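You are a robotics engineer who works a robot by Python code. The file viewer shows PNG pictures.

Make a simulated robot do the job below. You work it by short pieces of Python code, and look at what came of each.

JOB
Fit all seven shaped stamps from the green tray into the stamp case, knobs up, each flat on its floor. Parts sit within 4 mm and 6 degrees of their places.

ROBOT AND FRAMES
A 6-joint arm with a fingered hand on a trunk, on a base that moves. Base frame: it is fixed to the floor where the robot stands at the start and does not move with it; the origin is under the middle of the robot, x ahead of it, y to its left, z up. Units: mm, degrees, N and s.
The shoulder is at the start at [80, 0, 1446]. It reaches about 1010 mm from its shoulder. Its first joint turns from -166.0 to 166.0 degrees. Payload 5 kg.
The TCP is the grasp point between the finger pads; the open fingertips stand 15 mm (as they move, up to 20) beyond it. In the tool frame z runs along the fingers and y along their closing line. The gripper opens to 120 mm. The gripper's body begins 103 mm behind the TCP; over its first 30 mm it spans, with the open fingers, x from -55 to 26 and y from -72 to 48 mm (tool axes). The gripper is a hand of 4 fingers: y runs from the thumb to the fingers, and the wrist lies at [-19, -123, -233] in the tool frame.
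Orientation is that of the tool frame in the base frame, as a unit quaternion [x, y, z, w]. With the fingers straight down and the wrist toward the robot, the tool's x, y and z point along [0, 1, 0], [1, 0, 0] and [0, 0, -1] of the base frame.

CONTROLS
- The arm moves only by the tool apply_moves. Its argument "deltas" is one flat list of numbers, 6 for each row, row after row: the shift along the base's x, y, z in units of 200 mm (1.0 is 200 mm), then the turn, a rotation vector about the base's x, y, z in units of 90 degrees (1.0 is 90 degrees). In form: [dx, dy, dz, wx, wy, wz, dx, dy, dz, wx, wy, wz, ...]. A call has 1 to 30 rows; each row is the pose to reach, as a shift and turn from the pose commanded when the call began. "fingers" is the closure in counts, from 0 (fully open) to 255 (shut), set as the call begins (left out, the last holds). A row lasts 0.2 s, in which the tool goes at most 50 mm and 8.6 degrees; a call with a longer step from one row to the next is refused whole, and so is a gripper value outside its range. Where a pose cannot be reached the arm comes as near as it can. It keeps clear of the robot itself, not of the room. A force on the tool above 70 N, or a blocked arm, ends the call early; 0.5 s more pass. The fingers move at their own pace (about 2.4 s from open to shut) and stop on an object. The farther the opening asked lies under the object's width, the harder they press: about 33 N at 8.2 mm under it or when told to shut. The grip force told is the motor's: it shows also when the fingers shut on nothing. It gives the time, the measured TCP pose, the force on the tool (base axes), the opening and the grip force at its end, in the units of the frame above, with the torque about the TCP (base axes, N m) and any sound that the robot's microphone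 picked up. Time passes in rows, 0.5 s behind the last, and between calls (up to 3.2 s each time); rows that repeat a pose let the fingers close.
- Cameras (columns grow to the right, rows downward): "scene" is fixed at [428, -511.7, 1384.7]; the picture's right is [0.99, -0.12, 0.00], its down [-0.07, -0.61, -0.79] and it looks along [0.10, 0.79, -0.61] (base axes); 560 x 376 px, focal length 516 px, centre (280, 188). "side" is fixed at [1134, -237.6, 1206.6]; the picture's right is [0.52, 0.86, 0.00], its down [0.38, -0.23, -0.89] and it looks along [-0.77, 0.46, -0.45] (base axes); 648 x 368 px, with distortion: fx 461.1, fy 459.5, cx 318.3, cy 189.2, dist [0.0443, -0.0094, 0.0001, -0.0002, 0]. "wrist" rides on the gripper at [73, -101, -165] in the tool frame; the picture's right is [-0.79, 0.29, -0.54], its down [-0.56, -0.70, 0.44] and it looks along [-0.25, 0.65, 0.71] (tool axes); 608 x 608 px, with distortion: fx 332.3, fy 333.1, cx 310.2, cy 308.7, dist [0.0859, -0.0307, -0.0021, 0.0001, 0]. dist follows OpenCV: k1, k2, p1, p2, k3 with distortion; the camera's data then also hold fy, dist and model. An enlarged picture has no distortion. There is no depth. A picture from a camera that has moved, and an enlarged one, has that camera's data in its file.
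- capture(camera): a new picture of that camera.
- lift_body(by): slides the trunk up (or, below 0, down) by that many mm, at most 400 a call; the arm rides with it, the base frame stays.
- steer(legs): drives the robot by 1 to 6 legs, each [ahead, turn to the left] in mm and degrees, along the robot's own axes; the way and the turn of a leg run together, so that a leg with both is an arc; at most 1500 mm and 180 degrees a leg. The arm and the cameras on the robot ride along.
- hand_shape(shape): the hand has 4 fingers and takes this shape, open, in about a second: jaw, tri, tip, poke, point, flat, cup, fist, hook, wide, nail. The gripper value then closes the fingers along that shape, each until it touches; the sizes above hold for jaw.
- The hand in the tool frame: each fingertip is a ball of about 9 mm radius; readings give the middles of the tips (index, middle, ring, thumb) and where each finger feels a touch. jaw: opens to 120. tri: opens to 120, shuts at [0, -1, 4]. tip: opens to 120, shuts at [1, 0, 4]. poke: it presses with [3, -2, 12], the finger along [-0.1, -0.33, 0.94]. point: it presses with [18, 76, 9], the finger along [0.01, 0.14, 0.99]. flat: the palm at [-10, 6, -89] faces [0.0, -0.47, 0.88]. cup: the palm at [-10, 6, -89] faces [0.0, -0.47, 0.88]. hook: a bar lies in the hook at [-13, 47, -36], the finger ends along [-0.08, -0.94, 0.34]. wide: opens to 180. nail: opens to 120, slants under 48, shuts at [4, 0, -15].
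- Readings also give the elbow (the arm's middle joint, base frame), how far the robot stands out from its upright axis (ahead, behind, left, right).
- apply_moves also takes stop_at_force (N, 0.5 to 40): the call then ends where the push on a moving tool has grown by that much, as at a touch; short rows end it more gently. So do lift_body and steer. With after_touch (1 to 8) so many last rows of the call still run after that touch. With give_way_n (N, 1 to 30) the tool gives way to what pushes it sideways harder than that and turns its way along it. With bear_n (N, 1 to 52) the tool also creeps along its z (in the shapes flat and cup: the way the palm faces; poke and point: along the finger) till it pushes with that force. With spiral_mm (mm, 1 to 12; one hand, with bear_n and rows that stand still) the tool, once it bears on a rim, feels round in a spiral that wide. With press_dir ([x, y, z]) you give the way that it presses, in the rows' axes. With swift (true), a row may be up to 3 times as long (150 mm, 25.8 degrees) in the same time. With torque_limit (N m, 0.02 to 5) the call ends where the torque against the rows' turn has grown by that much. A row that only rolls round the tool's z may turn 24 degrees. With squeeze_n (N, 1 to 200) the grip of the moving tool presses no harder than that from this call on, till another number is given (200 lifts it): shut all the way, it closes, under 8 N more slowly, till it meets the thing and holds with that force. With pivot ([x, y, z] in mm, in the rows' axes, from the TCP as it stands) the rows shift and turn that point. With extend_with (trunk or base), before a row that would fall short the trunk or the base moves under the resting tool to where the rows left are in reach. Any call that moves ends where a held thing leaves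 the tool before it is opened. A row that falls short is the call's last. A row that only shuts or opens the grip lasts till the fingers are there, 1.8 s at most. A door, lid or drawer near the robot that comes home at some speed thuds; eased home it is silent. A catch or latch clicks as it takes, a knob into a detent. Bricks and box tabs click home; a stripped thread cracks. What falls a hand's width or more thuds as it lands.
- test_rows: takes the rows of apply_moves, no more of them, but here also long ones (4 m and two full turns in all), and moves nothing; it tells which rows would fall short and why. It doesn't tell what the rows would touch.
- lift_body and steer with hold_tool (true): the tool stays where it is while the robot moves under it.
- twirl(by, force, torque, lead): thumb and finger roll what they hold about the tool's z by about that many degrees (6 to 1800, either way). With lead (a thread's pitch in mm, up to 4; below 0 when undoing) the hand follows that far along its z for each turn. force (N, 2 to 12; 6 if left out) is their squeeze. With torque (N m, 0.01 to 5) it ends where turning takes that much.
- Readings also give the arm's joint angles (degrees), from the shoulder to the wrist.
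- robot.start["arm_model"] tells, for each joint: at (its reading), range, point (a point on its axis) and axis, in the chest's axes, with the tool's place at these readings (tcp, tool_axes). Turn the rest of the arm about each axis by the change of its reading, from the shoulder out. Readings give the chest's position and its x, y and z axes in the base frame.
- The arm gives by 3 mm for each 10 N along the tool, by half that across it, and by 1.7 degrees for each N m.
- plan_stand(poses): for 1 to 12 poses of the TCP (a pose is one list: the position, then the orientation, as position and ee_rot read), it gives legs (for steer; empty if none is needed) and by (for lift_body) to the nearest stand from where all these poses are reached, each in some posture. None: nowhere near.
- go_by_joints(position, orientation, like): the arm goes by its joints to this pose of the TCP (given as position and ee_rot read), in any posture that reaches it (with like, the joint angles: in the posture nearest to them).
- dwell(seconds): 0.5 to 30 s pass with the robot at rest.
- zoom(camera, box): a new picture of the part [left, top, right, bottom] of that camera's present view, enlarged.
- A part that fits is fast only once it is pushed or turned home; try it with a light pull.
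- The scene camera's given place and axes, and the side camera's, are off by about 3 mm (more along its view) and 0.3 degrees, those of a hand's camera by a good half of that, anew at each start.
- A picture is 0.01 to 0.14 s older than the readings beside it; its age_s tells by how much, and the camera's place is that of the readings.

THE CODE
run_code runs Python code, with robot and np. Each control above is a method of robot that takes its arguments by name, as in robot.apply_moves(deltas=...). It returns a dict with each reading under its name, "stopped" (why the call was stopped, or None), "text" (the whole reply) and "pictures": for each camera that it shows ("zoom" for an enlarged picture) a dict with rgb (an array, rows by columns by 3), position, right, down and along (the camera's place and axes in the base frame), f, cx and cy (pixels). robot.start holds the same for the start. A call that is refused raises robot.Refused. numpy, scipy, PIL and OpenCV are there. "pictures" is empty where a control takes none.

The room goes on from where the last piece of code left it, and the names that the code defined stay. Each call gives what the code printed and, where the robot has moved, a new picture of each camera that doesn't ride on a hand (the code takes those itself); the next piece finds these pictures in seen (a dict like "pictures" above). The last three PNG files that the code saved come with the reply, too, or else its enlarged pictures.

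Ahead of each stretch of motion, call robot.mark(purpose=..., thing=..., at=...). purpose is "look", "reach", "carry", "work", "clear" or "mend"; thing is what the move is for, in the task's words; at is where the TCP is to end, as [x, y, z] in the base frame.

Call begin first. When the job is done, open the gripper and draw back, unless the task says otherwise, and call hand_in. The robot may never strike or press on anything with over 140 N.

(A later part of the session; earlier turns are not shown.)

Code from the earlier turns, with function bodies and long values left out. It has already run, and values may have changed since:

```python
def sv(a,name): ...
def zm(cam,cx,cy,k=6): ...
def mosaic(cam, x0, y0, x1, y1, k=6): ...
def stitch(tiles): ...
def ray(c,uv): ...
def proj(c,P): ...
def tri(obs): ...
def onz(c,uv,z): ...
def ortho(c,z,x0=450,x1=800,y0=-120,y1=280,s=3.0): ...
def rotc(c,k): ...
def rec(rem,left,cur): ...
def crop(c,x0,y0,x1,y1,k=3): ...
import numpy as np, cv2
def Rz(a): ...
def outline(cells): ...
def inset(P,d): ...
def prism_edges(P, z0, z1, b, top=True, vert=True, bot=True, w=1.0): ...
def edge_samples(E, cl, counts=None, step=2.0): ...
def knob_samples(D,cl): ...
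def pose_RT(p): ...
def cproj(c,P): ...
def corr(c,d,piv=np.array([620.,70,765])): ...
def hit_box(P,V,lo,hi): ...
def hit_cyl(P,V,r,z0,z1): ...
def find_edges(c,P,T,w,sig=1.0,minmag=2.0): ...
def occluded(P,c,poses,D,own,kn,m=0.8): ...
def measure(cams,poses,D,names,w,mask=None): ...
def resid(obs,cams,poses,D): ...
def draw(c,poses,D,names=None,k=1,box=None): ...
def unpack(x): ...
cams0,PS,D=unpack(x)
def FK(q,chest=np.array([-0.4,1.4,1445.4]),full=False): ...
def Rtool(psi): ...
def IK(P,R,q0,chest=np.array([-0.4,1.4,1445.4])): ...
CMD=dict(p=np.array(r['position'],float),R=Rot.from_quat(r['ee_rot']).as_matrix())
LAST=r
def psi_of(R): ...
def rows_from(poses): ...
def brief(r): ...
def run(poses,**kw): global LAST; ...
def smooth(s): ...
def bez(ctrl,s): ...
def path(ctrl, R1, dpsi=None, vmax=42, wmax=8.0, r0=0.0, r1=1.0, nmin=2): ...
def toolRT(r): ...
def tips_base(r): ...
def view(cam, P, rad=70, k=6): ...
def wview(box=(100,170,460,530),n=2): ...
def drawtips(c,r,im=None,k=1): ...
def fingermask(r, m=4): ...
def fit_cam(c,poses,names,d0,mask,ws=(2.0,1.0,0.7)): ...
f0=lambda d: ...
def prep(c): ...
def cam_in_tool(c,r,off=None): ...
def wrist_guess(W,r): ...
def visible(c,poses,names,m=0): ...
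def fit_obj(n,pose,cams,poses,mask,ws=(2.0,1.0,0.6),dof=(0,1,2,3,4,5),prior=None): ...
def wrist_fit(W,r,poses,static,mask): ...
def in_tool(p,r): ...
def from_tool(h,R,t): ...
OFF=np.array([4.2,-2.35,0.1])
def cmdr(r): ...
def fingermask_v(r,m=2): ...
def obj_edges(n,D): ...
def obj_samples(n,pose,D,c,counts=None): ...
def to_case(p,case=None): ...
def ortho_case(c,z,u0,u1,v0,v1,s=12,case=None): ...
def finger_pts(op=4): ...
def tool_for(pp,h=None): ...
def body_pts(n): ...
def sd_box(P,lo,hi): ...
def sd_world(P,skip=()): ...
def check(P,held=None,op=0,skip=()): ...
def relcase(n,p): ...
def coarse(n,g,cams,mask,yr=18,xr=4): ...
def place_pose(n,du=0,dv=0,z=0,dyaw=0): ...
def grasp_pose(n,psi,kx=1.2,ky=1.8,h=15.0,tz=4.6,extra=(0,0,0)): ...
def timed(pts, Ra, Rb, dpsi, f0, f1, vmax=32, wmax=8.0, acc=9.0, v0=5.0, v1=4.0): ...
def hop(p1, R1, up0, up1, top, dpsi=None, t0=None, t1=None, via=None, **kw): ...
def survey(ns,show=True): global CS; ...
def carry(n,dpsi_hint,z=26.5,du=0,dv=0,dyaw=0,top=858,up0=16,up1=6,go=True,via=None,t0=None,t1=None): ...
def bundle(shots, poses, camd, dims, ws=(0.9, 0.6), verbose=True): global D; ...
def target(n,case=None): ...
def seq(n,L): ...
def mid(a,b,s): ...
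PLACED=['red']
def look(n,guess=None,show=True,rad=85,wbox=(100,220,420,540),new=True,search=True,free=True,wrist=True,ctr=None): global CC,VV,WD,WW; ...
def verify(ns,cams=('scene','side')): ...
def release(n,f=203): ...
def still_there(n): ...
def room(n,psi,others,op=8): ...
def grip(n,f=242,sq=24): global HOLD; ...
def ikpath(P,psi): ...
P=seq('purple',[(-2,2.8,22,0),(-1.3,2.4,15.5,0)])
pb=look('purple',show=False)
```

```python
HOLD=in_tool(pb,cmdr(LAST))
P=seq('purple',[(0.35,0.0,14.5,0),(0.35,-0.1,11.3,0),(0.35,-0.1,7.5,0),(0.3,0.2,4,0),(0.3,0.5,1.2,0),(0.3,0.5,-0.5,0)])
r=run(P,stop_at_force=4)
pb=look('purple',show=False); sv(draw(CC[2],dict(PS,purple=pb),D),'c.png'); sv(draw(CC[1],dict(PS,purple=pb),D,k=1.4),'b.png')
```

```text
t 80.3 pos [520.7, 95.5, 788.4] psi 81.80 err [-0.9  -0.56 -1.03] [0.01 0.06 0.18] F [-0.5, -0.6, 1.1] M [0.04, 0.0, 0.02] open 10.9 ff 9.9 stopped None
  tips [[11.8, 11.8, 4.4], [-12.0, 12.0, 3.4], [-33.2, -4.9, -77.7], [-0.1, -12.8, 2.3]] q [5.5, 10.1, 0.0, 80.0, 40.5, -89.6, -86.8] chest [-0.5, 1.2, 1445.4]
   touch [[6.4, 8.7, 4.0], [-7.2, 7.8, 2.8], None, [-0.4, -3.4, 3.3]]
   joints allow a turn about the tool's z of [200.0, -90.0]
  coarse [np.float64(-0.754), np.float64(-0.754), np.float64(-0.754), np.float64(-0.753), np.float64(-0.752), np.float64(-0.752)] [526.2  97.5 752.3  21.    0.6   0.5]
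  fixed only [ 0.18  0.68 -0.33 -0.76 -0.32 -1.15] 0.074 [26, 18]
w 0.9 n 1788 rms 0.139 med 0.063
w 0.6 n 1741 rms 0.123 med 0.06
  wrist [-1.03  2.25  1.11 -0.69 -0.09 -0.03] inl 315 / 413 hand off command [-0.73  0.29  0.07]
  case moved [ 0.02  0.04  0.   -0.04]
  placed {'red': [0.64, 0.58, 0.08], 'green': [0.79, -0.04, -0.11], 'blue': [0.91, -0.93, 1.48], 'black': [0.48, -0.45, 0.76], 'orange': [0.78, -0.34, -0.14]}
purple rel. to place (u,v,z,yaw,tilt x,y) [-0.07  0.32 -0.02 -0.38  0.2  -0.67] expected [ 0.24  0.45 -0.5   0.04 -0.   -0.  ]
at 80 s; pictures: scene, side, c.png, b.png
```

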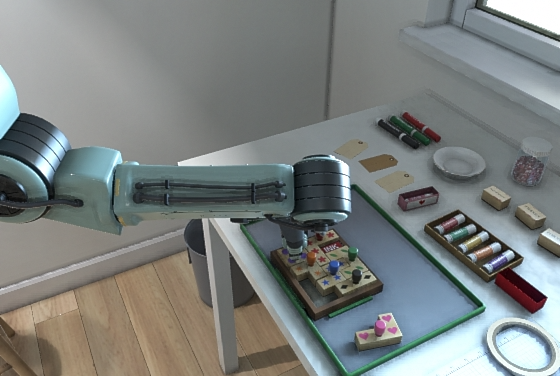

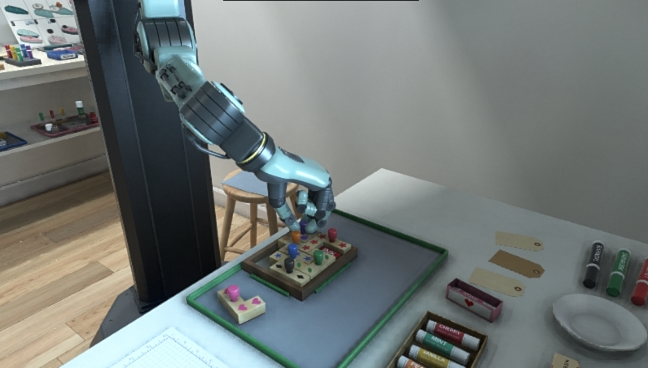

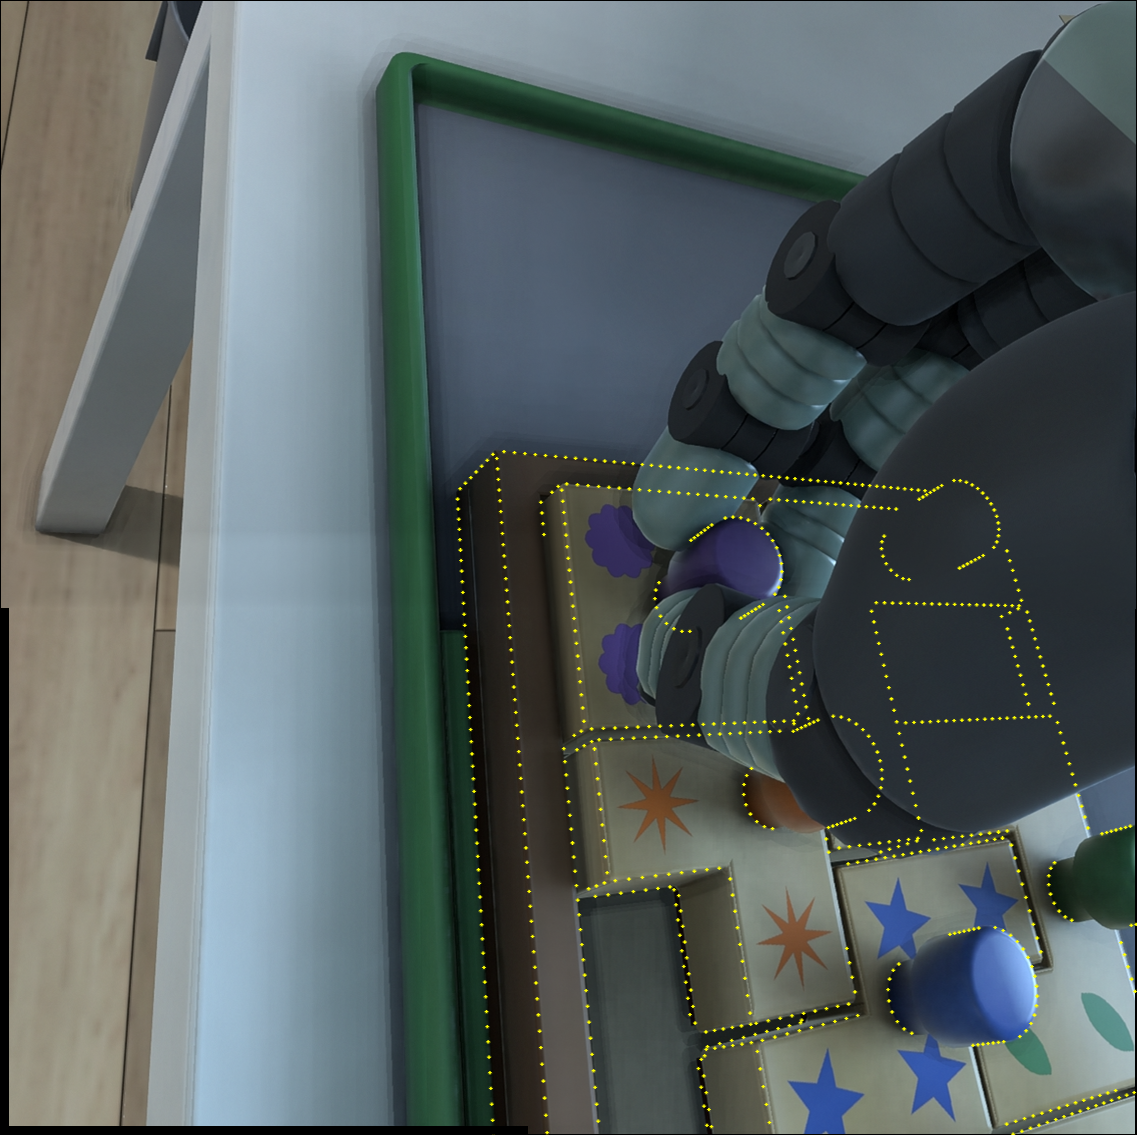

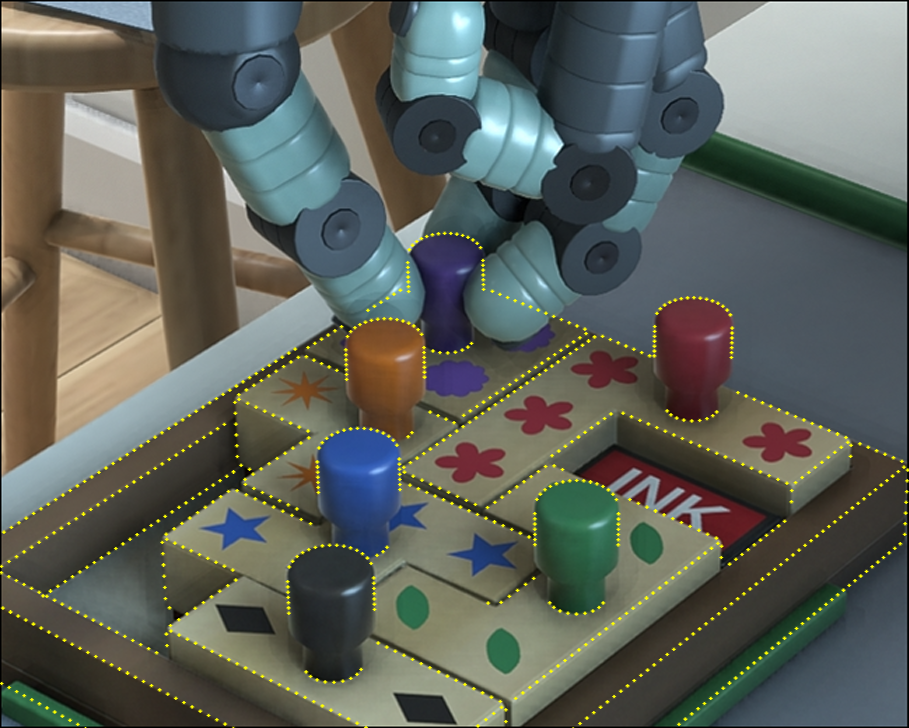

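```python
PS['purple']=np.r_[pb[:2],target('purple')[2],pb[3]]; PLACED.append('purple')
verify(['pink'])
S=finger_pts(8); Q=S[:,:3]@CMD['R'].T+CMD['p']+OFF
print({k:round(float((d-S[:,3]).min()),1) for k,d in sd_world(Q).items()})
g,R=grasp_pose('pink',28,kx=0.3,ky=2.2,extra=(-0.3,0.5,0))
P=hop(g,R,24,20,855,vmax=30); print(len(P),g); check(P,op=9); check(P,op=9,skip=('pink','purple'))
assert robot.test_rows(deltas=rows_from(P))['text'].startswith('every row') and still_there('pink')
release('purple',209); assert still_there('pink')
robot.mark(purpose='reach',thing='pink stamp',at=g.round(1).tolist())
r=run(P)
pb=look('pink',guess=PS['pink'],search=False,free=False,rad=60,show=False); print((pb[:4]-PS['pink']).round(2)); sv(draw(CC[2],PS,D),'c.png')
survey(['case']+PLACED,show=False); sv(draw(CS[1],PS,D,k=1.3),'a.png')
```

```text
pink shift [ 0.03  0.02  0.   -0.  ] {'rms': 0.105, 'n': [221, 236], 'sd': [0.03, 0.02, 0.06]}
{'purple': 1.4, 'blue': 33.7, 'orange': 2.8, 'red': 4.1, 'black': 64.4, 'green': 34.6, 'pink': 135.6, 'case': 10.9}
12 [618.81949393 -70.69953508 785.41728015]
clear pur:2 pur:4 pur:15 pur:26 ora:33 blu:34 bla:35 bla:35 pin:26 pin:11 pin:3 pin:3
every row is in reach
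clear ora:5 ora:9 ora:17 ora:29 ora:33 blu:34 bla:35 bla:35 bla:44 bla:57 cas:57 cas:55
every row is in reach
pink edges found [204, 207] [0.92, 0.88]
t 81.8 pos [520.6, 95.4, 788.0] psi 81.69 err [-1.   -0.66 -1.43] [0.01 0.18 0.07] F [-0.2, 0.1, -0.3] M [0.0, 0.01, -0.01] open 21.4 ff 0.0 stopped None
  tips [[11.1, 19.5, 3.9], [-11.5, 20.1, 4.3], [-33.2, -8.6, -68.0], [-0.2, -20.1, 3.1]] q [5.5, 10.0, 0.0, 80.0, 40.4, -89.6, -86.8] chest [-0.4, 1.2, 1445.4]
   mean force [0.19, 0.04, 0.5]
   joints allow a turn about the tool's z of [200.0, -90.0]
pink edges found [204, 207] [0.92, 0.88]
t 84.6 pos [616.9, -68.7, 784.3] psi 28.15 err [-1.92  2.   -1.12] [0.33 0.33 0.15] F [0.1, 0.4, 0.8] M [0.01, -0.01, 0.03] open 22.2 ff 0.1 stopped None
  tips [[11.1, 19.5, 3.9], [-11.5, 20.1, 4.3], [-33.5, -7.9, -64.9], [0.2, -21.3, 4.1]] q [18.4, 12.1, 0.0, 77.8, 28.8, -65.8, -52.7] chest [-0.3, 1.1, 1445.4]
   joints allow a turn about the tool's z of [160.0, -70.0]
  fixed only [  42.58 -115.67   -5.98   75.04    0.25   -0.16] 0.106 [132, 151]
w 0.9 n 875 rms 0.132 med 0.059
w 0.6 n 864 rms 0.098 med 0.053
  wrist [-0.91  0.54 -0.49  0.1   0.42  0.15] inl 425 / 518 hand off command [-2.05  1.14 -1.4 ]
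pink rel. to place (u,v,z,yaw,tilt x,y) [  42.57 -115.73   -5.92   75.08    0.1    -0.12] expected [  42.51 -115.73   -5.95   75.09    0.      0.  ]
[ 0.05  0.03  0.03 -0.01]
case moved [ 0.06 -0.05  0.   -0.  ] {'rms': 0.161, 'n': [146, 255], 'sd': [0.05, 0.06, 0.04]}
red free [-1.17  2.69 -1.44  1.   -0.01  1.03] flat [0.56 0.82 0.09] 0.098 [99]
green free [-0.19  1.3  -1.04 -0.09 -0.09 -0.16] flat [ 0.7   0.1  -0.01] 0.104 [85]
blue free [ 0.96 -0.9   0.04  1.8  -0.34 -0.12] flat [ 0.92 -0.8   1.52] 0.076 [74]
black free [-0.04  0.66 -0.48 -0.01  0.74  0.28] flat [ 0.33 -0.15  0.43] 0.108 [98]
orange free [ 0.16  0.38 -0.64 -0.08 -0.55 -0.08] flat [ 0.82 -0.14 -0.29] 0.112 [82]
purple free [ 0.14 -0.39  0.56  0.17 -0.17  0.09] flat [-0.41  0.38 -0.22] 0.077 [4, 77]
at 85 s; pictures: scene, side, v.png, c.png, a.png
```

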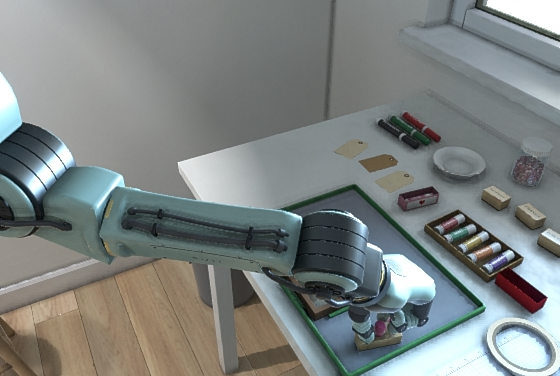

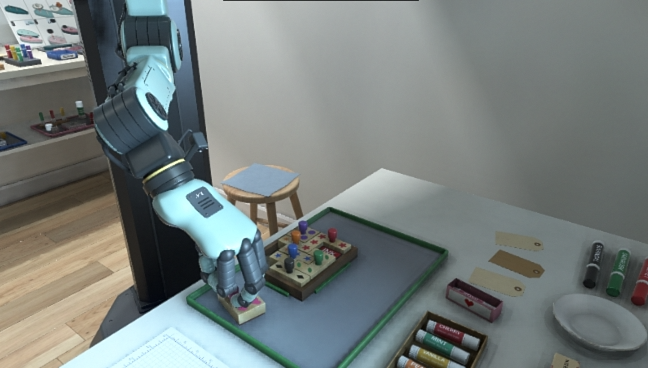

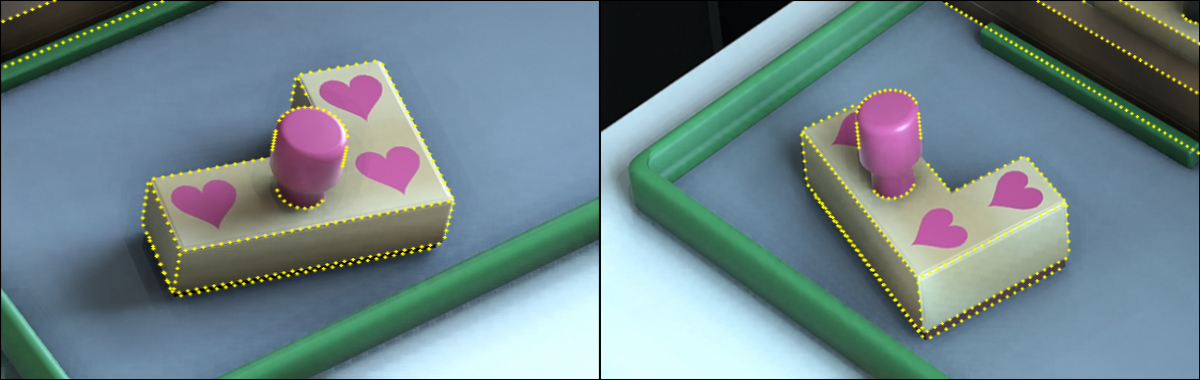

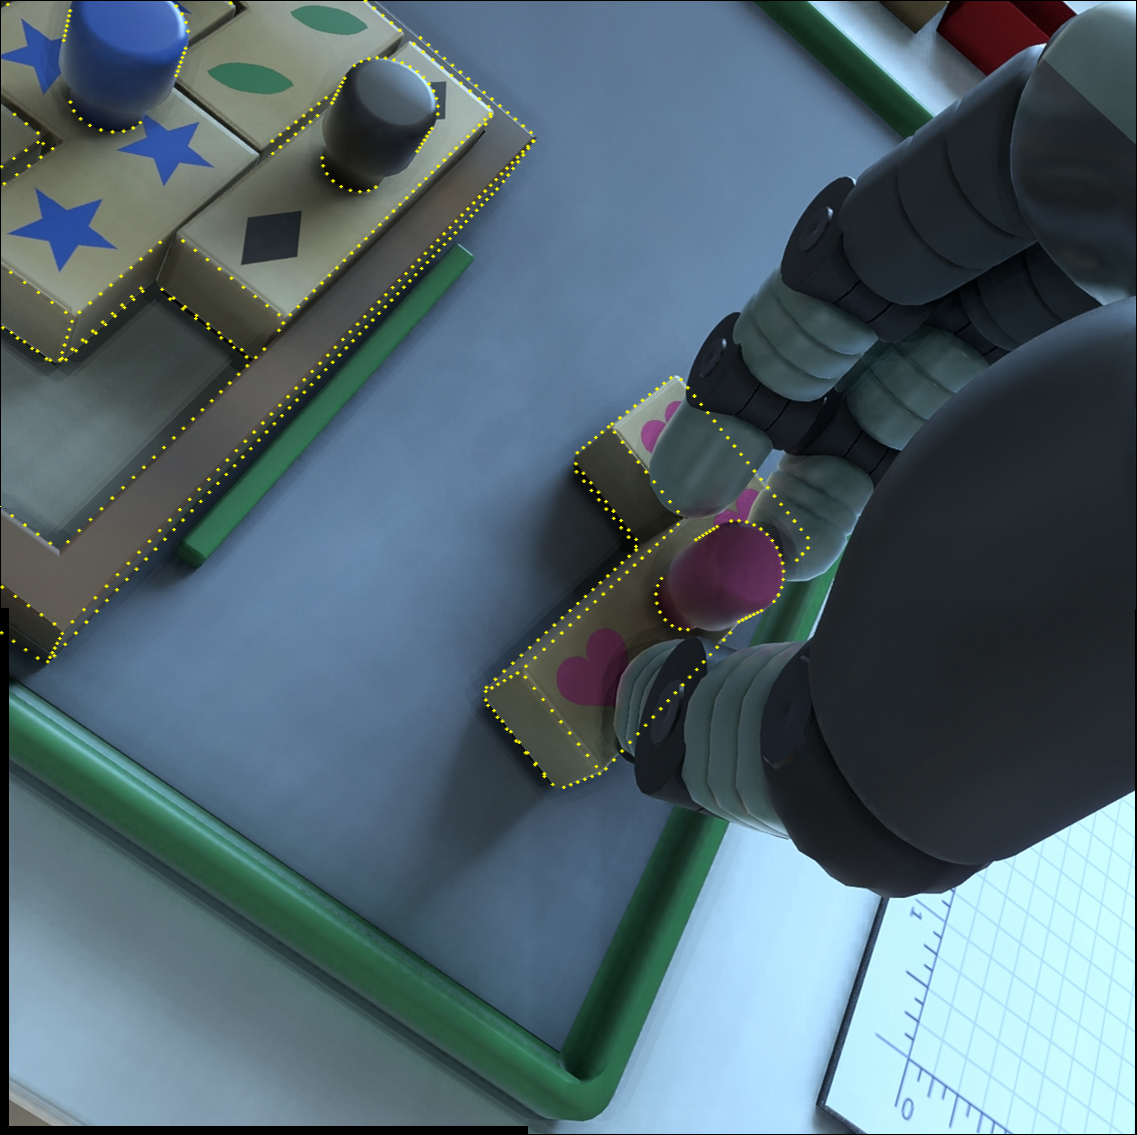

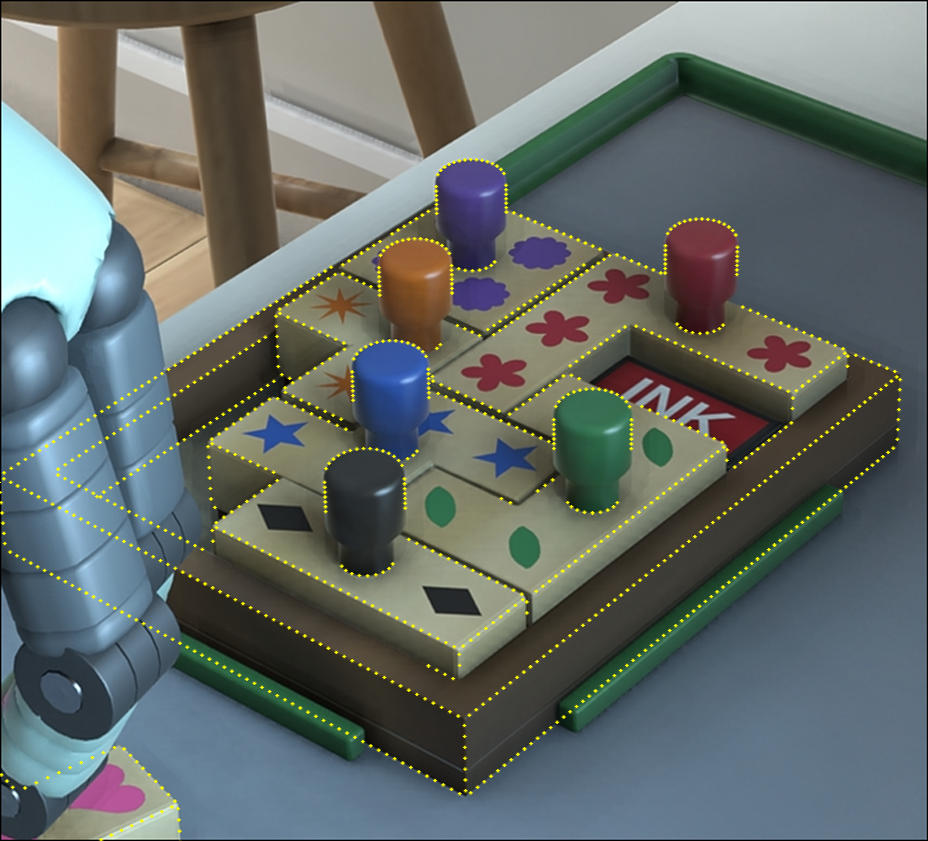

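```python
pb=grip('pink',f=247,sq=14)
P=carry('pink',-75,du=-3,dv=-4.5,dyaw=0,top=850,up0=22,up1=6,z=25,t0=14,via=np.array([550,-50,850.]))
```

```text
t 86.1 pos [616.7, -68.3, 784.5] psi 28.15 err [-2.12  2.4  -0.92] [0.28 0.24 0.15] F [-0.8, 0.2, 0.9] M [0.0, 0.0, -0.03] open 11.6 ff 9.7 stopped None
  tips [[11.4, 12.6, 4.5], [-11.5, 13.0, 3.7], [-33.0, -8.1, -72.1], [-0.3, -10.7, 1.8]] q [18.4, 12.0, 0.0, 77.9, 28.8, -65.8, -52.8] chest [-0.4, 1.2, 1445.4]
   mean force [-0.28, 0.14, 0.07]
   touch [[6.2, 10.3, 4.0], [-6.7, 9.3, 3.9], None, [2.0, -4.7, 3.6]]
   joints allow a turn about the tool's z of [160.0, -70.0]
  coarse [np.float64(-0.803), np.float64(-0.803), np.float64(-0.803), np.float64(-0.803), np.float64(-0.803), np.float64(-0.803)] [623.4 -69.9 747.5   2.7   0.2   2.5]
  fixed only [  41.91 -114.12   -4.68   71.85   -0.03    2.25] 0.091 [119, 146]
w 0.9 n 855 rms 0.138 med 0.065
w 0.6 n 846 rms 0.11 med 0.047
  wrist [-2.16  2.66 -0.22 -0.3   0.17 -0.04] inl 388 / 508 hand off command [-2.67  1.73 -0.49]
pink rel. to place (u,v,z,yaw,tilt x,y) [  42.02 -114.13   -4.73   71.68   -0.01    1.97] expected [  42.48 -115.67   -5.95   75.09    0.      0.  ]
moved [-0.97  1.28  1.23 -3.41] [-0.01  1.97]
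knob in tool [1.91 2.97 3.39]
13 rows; psi -43.7 turn -71.7 apex 846.0
clear cas:45 cas:46 cas:47 cas:47 cas:44 cas:42 bla:38 bla:35 bla:31 bla:29 ora:19 blu:12 blu:6
every row is in reach
at 86 s; pictures: scene, side, c.png
```

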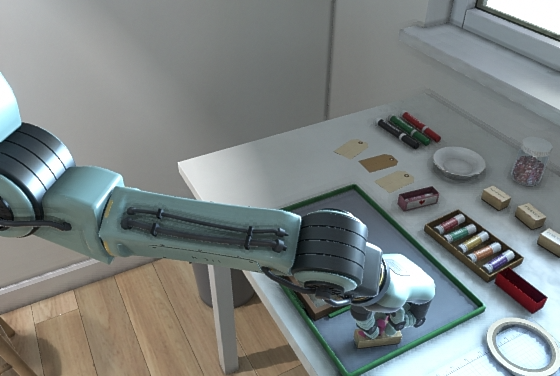

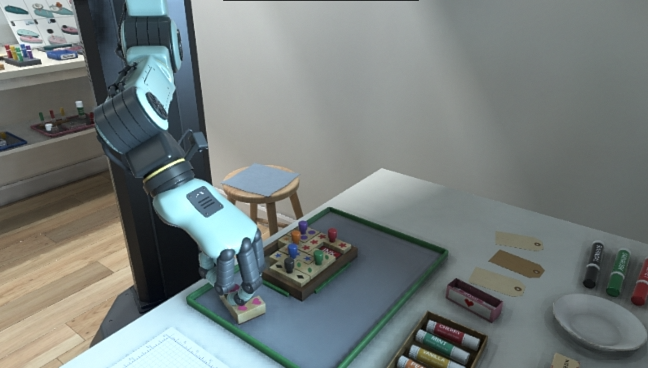

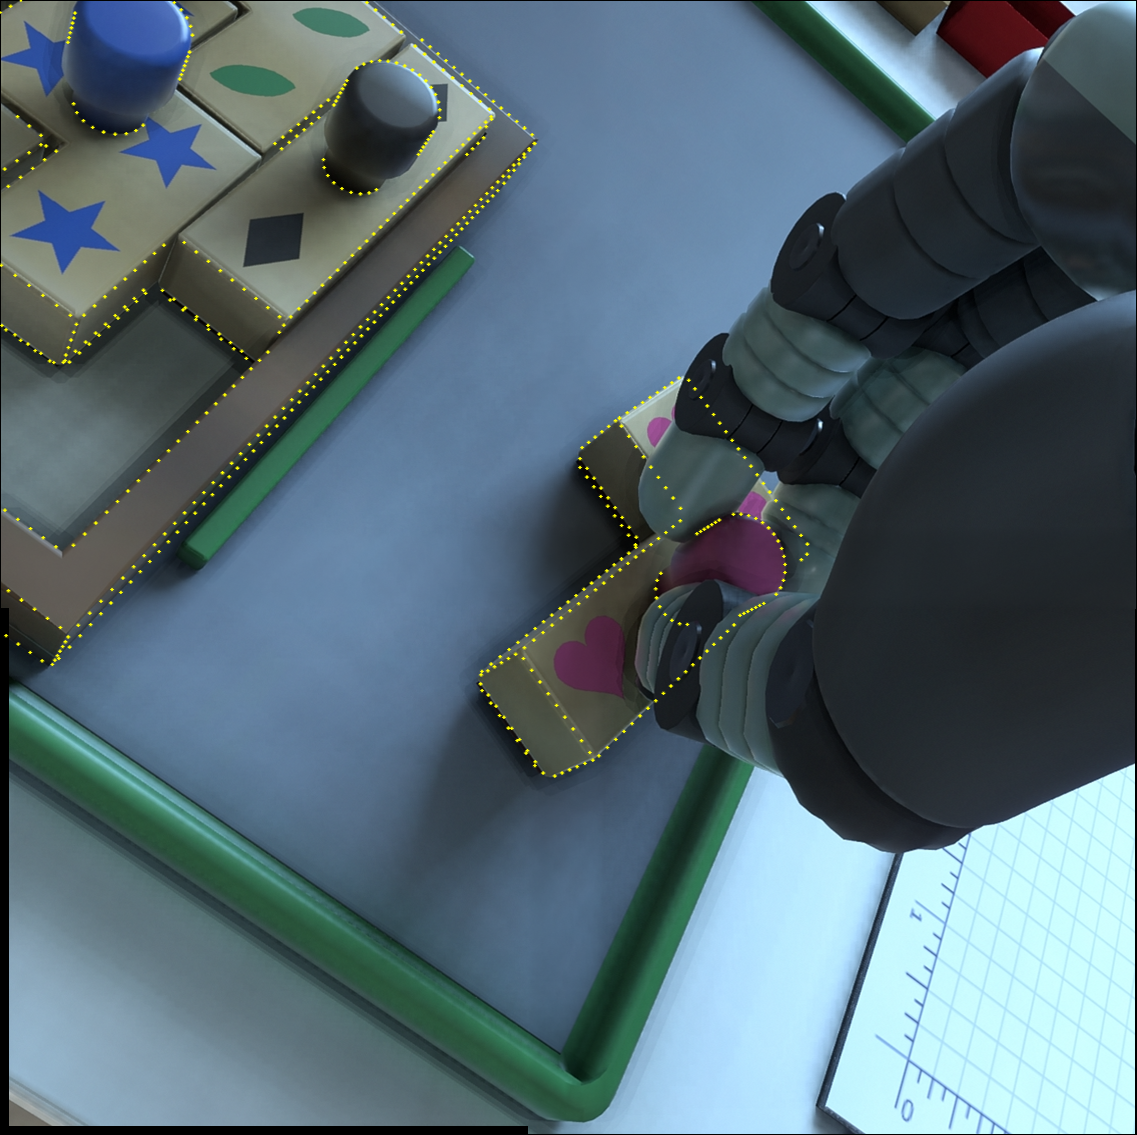

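```python
pc=pb.copy(); pc[:3]-=[-2.4,1.5,-0.7]; HOLD=in_tool(pc,cmdr(LAST))
P=carry('pink',-75,du=-3.3,dv=-5,dyaw=1,top=850,up0=22,up1=6,z=25,t0=14,via=np.array([550,-50,850.]))
robot.mark(purpose='carry',thing='pink stamp',at=tool_for(target('pink'))[0].round(1).tolist())
r=run(P)
pb=look('pink')
```

```text
12 rows; psi -42.7 turn -70.7 apex 846.0
clear cas:48 cas:48 cas:49 cas:48 cas:44 bla:42 bla:37 bla:33 bla:30 ora:21 bla:13 bla:6
every row is in reach
t 89.0 pos [533.9, 20.8, 813.5] psi -42.55 err [-1.43 -0.95 -0.82] [ 0.07 -0.12  0.12] F [0.3, -0.5, -0.7] M [0.0, -0.02, -0.03] open 10.7 ff 10.2 stopped None
  tips [[11.2, 11.7, 4.1], [-12.4, 12.4, 3.2], [-32.7, -5.3, -77.6], [0.6, -12.2, 2.1]] q [-15.6, -2.8, 0.0, 100.1, -33.5, -77.3, 59.6] chest [-0.5, 1.2, 1445.4]
   touch [[4.1, 8.8, 4.1], [-6.7, 7.6, 4.0], None, [-0.1, -4.1, 3.0]]
   joints allow a turn about the tool's z of [70.0, -180.0]
  coarse [np.float64(-0.747), np.float64(-0.747), np.float64(-0.747), np.float64(-0.747), np.float64(-0.747), np.float64(-0.747)] [540.4  15.9 776.1 -68.   -0.4   1.2]
  fixed only [-5.19 -4.31 23.79  1.21 -0.53  1.08] 0.119 [150, 156]
w 0.9 n 2111 rms 0.152 med 0.061
w 0.6 n 2112 rms 0.134 med 0.057
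  wrist [-0.78 -0.29 -0.74  0.23  0.06  0.17] inl 609 / 729 hand off command [-0.58  0.43 -1.27]
  case moved [-0.07 -0.07  0.    0.01]
  placed {'red': [0.61, 0.76, 0.24], 'green': [0.84, 0.06, 0.01], 'blue': [1.03, -0.73, 1.53], 'black': [0.52, -0.33, 0.44], 'orange': [0.87, -0.05, 0.07], 'purple': [-0.41, 0.45, 0.04]}
pink rel. to place (u,v,z,yaw,tilt x,y) [-5.11 -4.25 23.79  1.21 -0.54  1.16] expected [-3.21 -4.96 25.    0.99 -0.    0.  ]
at 89 s; pictures: scene, side, a.png, b.png, c.png
```

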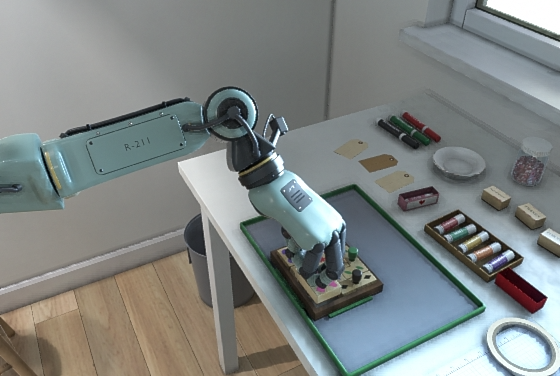

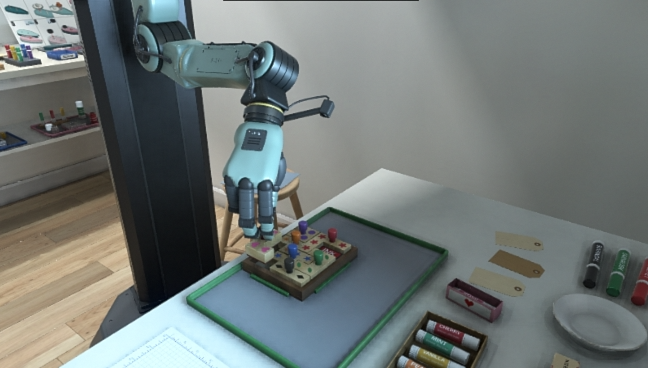

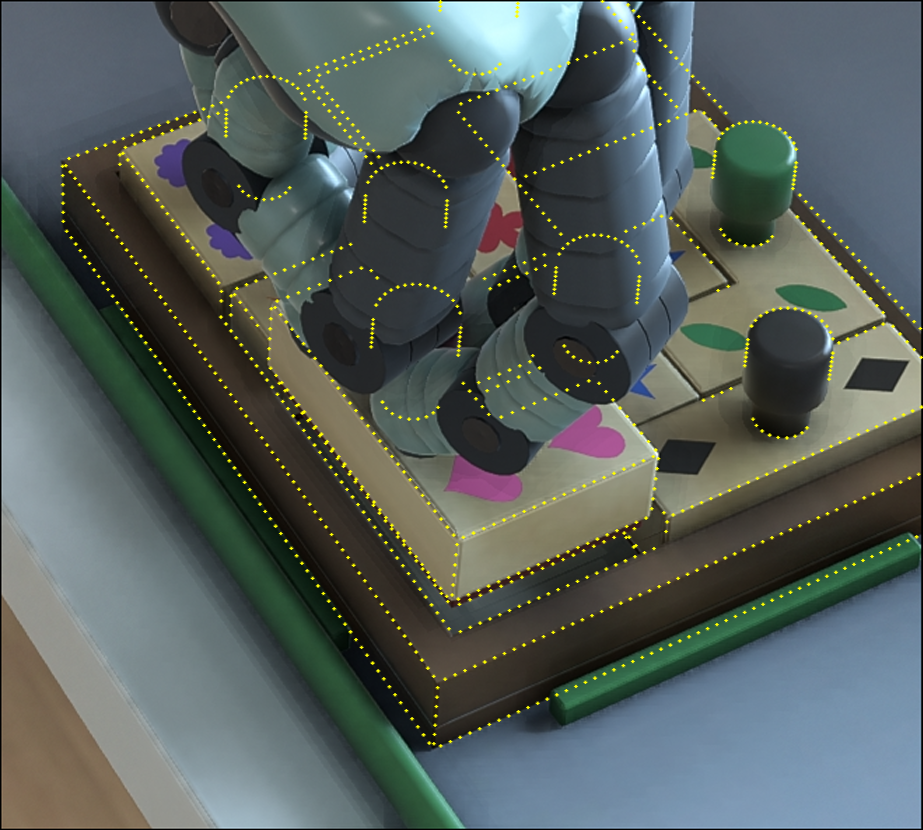

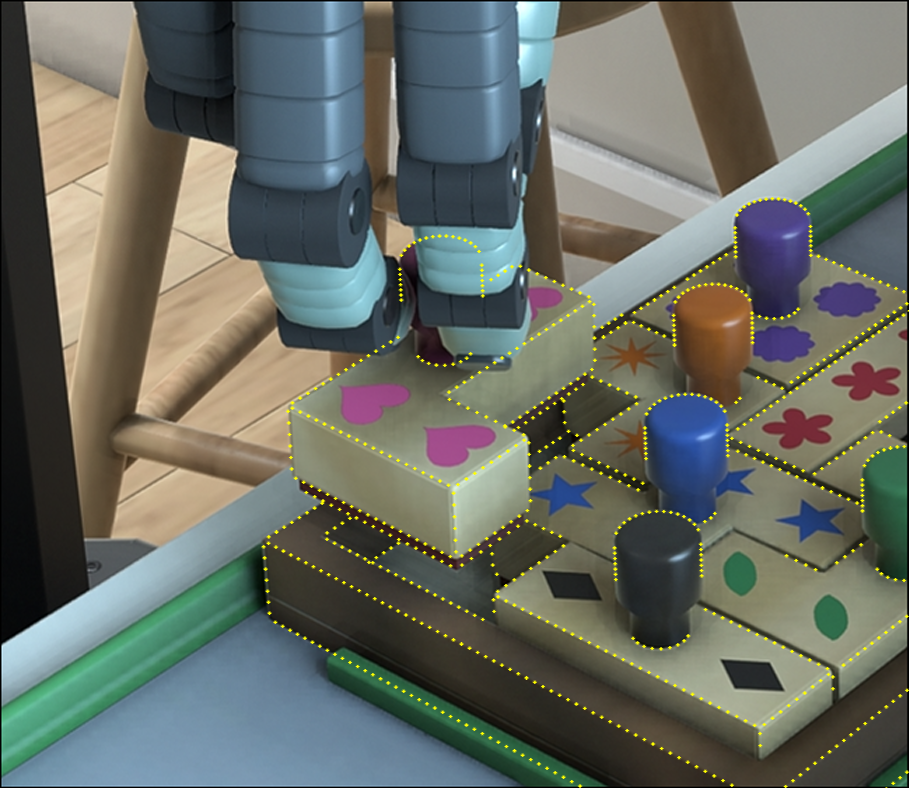

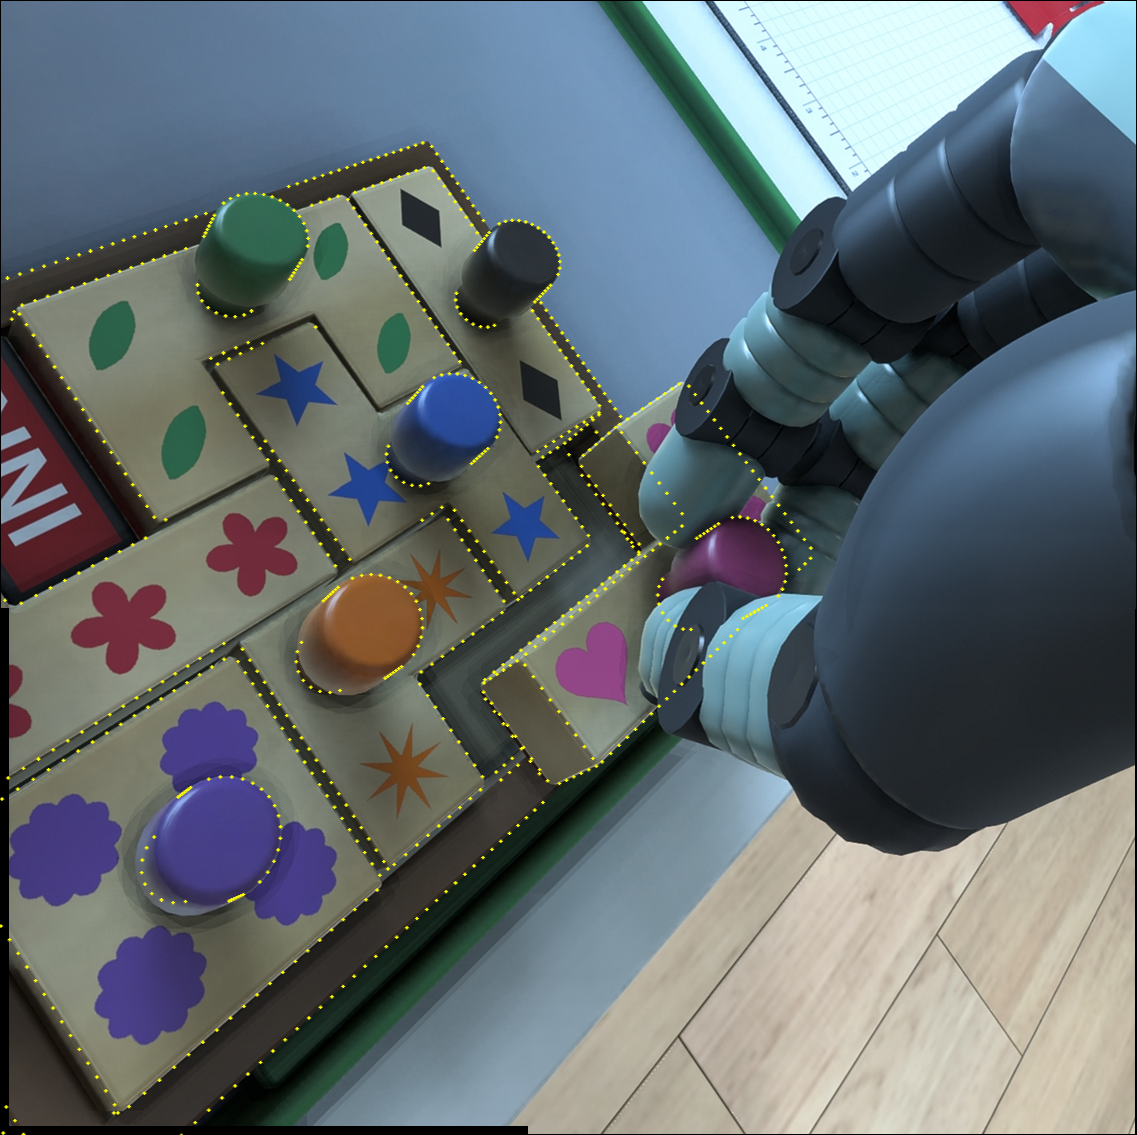

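```python
HOLD=in_tool(pb,cmdr(LAST))
P=seq('pink',[(-2.2,-3.3,21,0),(-1.4,-2.9,15.2,0)])
r=run(P,stop_at_force=4)
pb=look('pink',show=False); sv(draw(CC[2],dict(PS,pink=pb),D),'c.png'); sv(draw(CC[0],dict(PS,pink=pb),D,k=1.4),'b.png')
```

```text
t 89.8 pos [538.6, 21.9, 805.6] psi -44.10 err [ 0.98 -2.1  -0.14] [-0.13  0.03 -0.18] F [0.4, 0.8, 0.6] M [0.0, 0.02, 0.02] open 9.6 ff 9.8 stopped None
  tips [[11.9, 13.4, 4.4], [-11.4, 13.2, 4.0], [-32.7, -5.3, -77.6], [-0.1, -12.5, 2.7]] q [-15.9, -2.6, 0.0, 98.3, -34.3, -76.1, 62.5] chest [-0.4, 1.2, 1445.4]
   touch [[6.0, 9.3, 4.0], [-6.5, 8.3, 4.2], None, [-0.4, -4.1, 3.0]]
   joints allow a turn about the tool's z of [80.0, -190.0]
  coarse [np.float64(-0.747), np.float64(-0.747), np.float64(-0.747), np.float64(-0.746), np.float64(-0.746), np.float64(-0.746)] [544.5  18.3 767.8 -68.1   0.3  -0.4]
  fixed only [-0.53 -3.55 15.65  1.17  0.33 -0.45] 0.151 [144, 132]
w 0.9 n 2061 rms 0.167 med 0.065
w 0.6 n 2036 rms 0.14 med 0.06
  wrist [ 1.08 -0.79 -0.12  0.04  0.26 -0.03] inl 607 / 709 hand off command [ 0.29 -0.69 -0.32]
  case moved [-0.08 -0.02  0.   -0.05]
  placed {'red': [0.65, 0.74, 0.21], 'green': [0.89, 0.12, 0.08], 'blue': [1.06, -0.72, 1.55], 'black': [0.56, -0.3, 0.52], 'orange': [0.93, -0.04, 0.08], 'purple': [-0.38, 0.47, 0.03]}
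pink rel. to place (u,v,z,yaw,tilt x,y) [-0.47 -3.72 15.75  1.31  0.28 -0.28] expected [-1.3  -2.95 15.2   0.05 -0.   -0.  ]
at 90 s; pictures: scene, side, c.png, b.png
```

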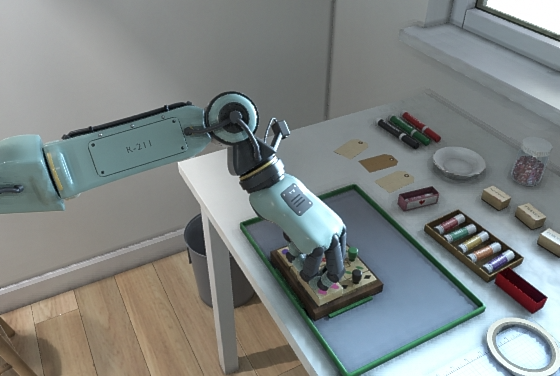

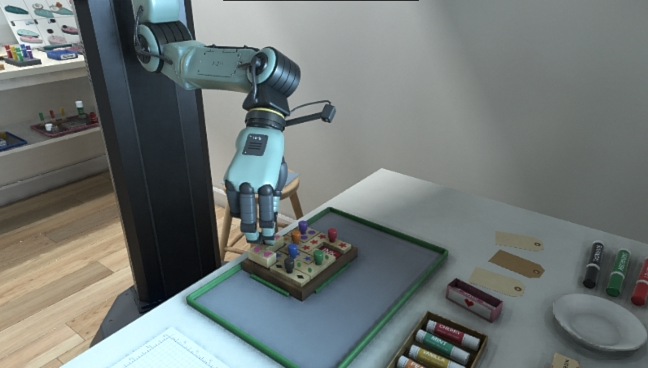

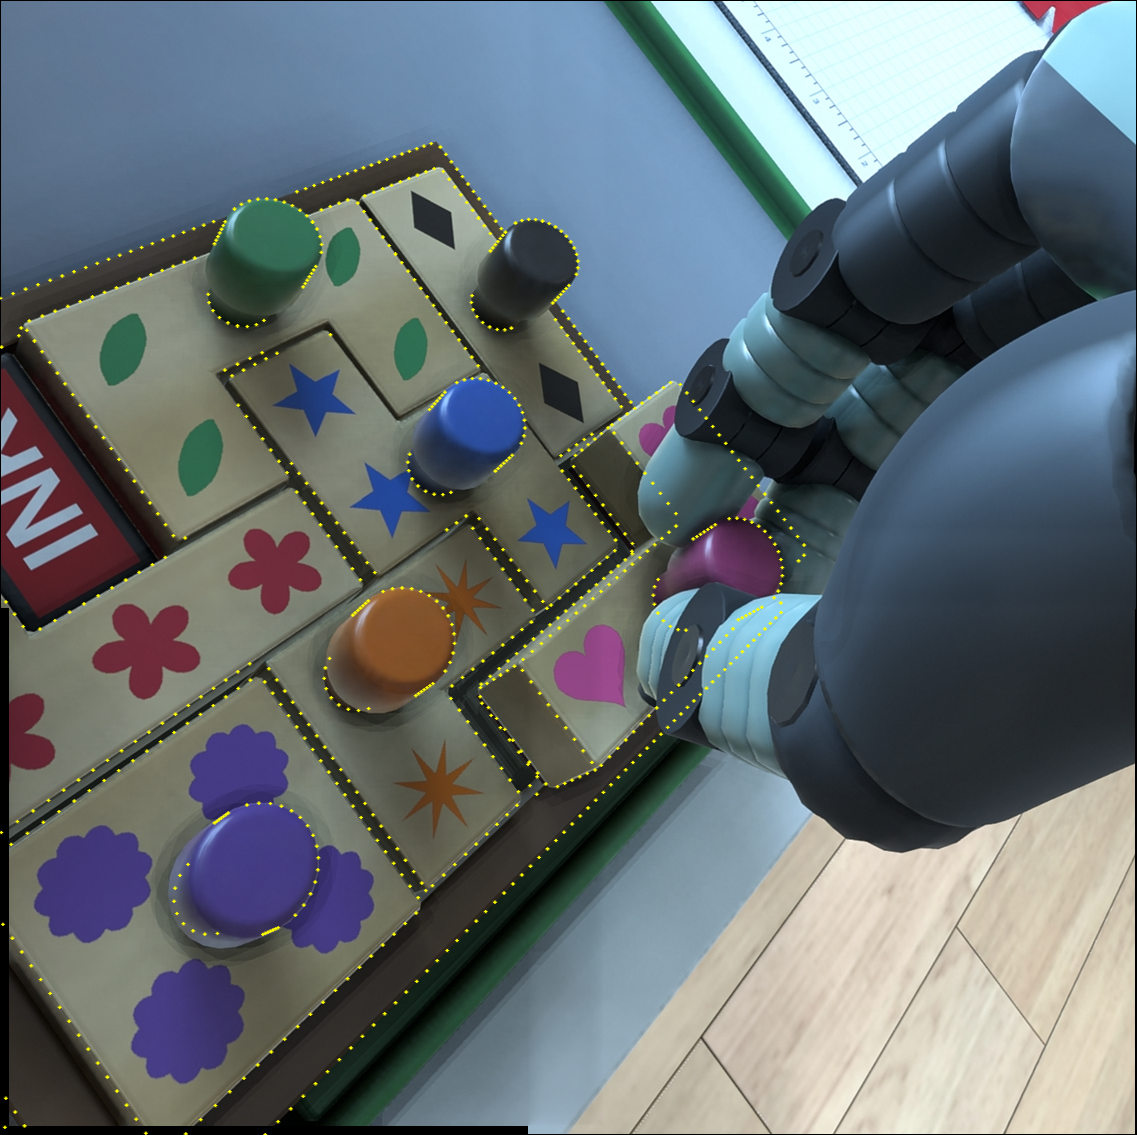

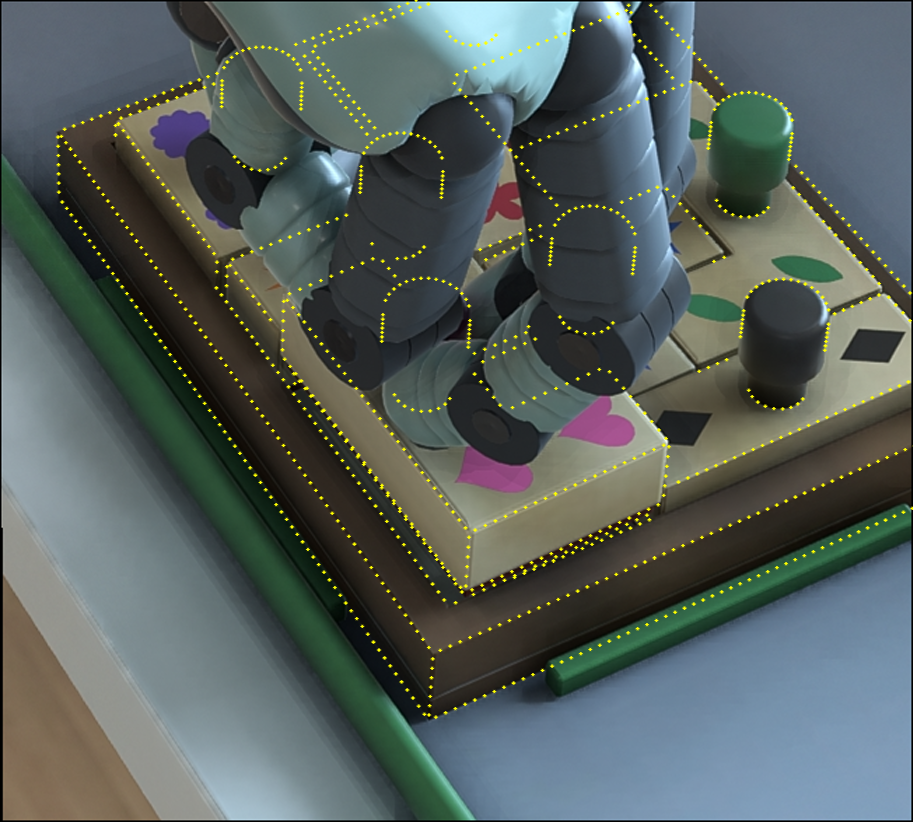

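```python
HOLD=in_tool(pb,cmdr(LAST))
P=seq('pink',[(0.2,-1.0,14.1,0),(0.25,0.15,11.6,0),(0.25,0.15,8.3,0),(0.2,0.05,4.5,0),(0.2,0,1.4,0),(0.2,0,-0.6,0)])
r=run(P,stop_at_force=4)
pb=look('pink',show=False); sv(draw(CC[2],dict(PS,pink=pb),D),'c.png'); sv(draw(CC[1],dict(PS,pink=pb),D,k=1.4),'b.png')
```

```text
t 91.3 pos [538.2, 27.5, 788.3] psi -44.82 err [ 1.01 -0.45 -1.08] [ 0.11 -0.16  0.4 ] F [-0.8, 0.0, 0.5] M [-0.03, 0.0, -0.01] open 9.6 ff 9.9 stopped None
  tips [[11.9, 13.4, 4.4], [-11.4, 13.2, 4.0], [-32.7, -5.3, -77.6], [-0.1, -12.5, 2.7]] q [-17.0, -2.1, 0.0, 95.1, -35.3, -75.0, 65.8] chest [-0.5, 1.2, 1445.4]
   touch [[6.2, 9.1, 4.2], [-6.1, 9.4, 4.5], None, [0.1, -3.9, 2.5]]
   joints allow a turn about the tool's z of [90.0, -220.0]
  coarse [np.float64(-0.843), np.float64(-0.843), np.float64(-0.841), np.float64(-0.841), np.float64(-0.826), np.float64(-0.822)] [544.2  23.6 752.8 -69.3   0.9   0.4]
  fixed only [ 2.65  0.98  1.08 -1.41  1.67 -1.4 ] 0.058 [33, 58]
w 0.9 n 1793 rms 0.182 med 0.067
w 0.6 n 1728 rms 0.141 med 0.063
  wrist [-0.26 -0.58  1.01  0.39 -0.11  0.32] inl 498 / 625 hand off command [0.74 0.62 0.19]
  case moved [0.06 0.02 0.   0.04]
  placed {'red': [0.64, 0.64, 0.12], 'green': [0.85, 0.05, 0.05], 'blue': [1.14, 0.68, -0.62], 'black': [0.73, -0.32, 0.37], 'orange': [0.99, 0.72, -0.83], 'purple': [-0.42, 0.44, 0.1]}
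pink rel. to place (u,v,z,yaw,tilt x,y) [ 2.48  1.02  1.06 -1.33  1.64 -1.32] expected [ 0.11  0.03 -0.6  -0.04 -0.   -0.  ]
at 91 s; pictures: scene, side, c.png, b.png
```

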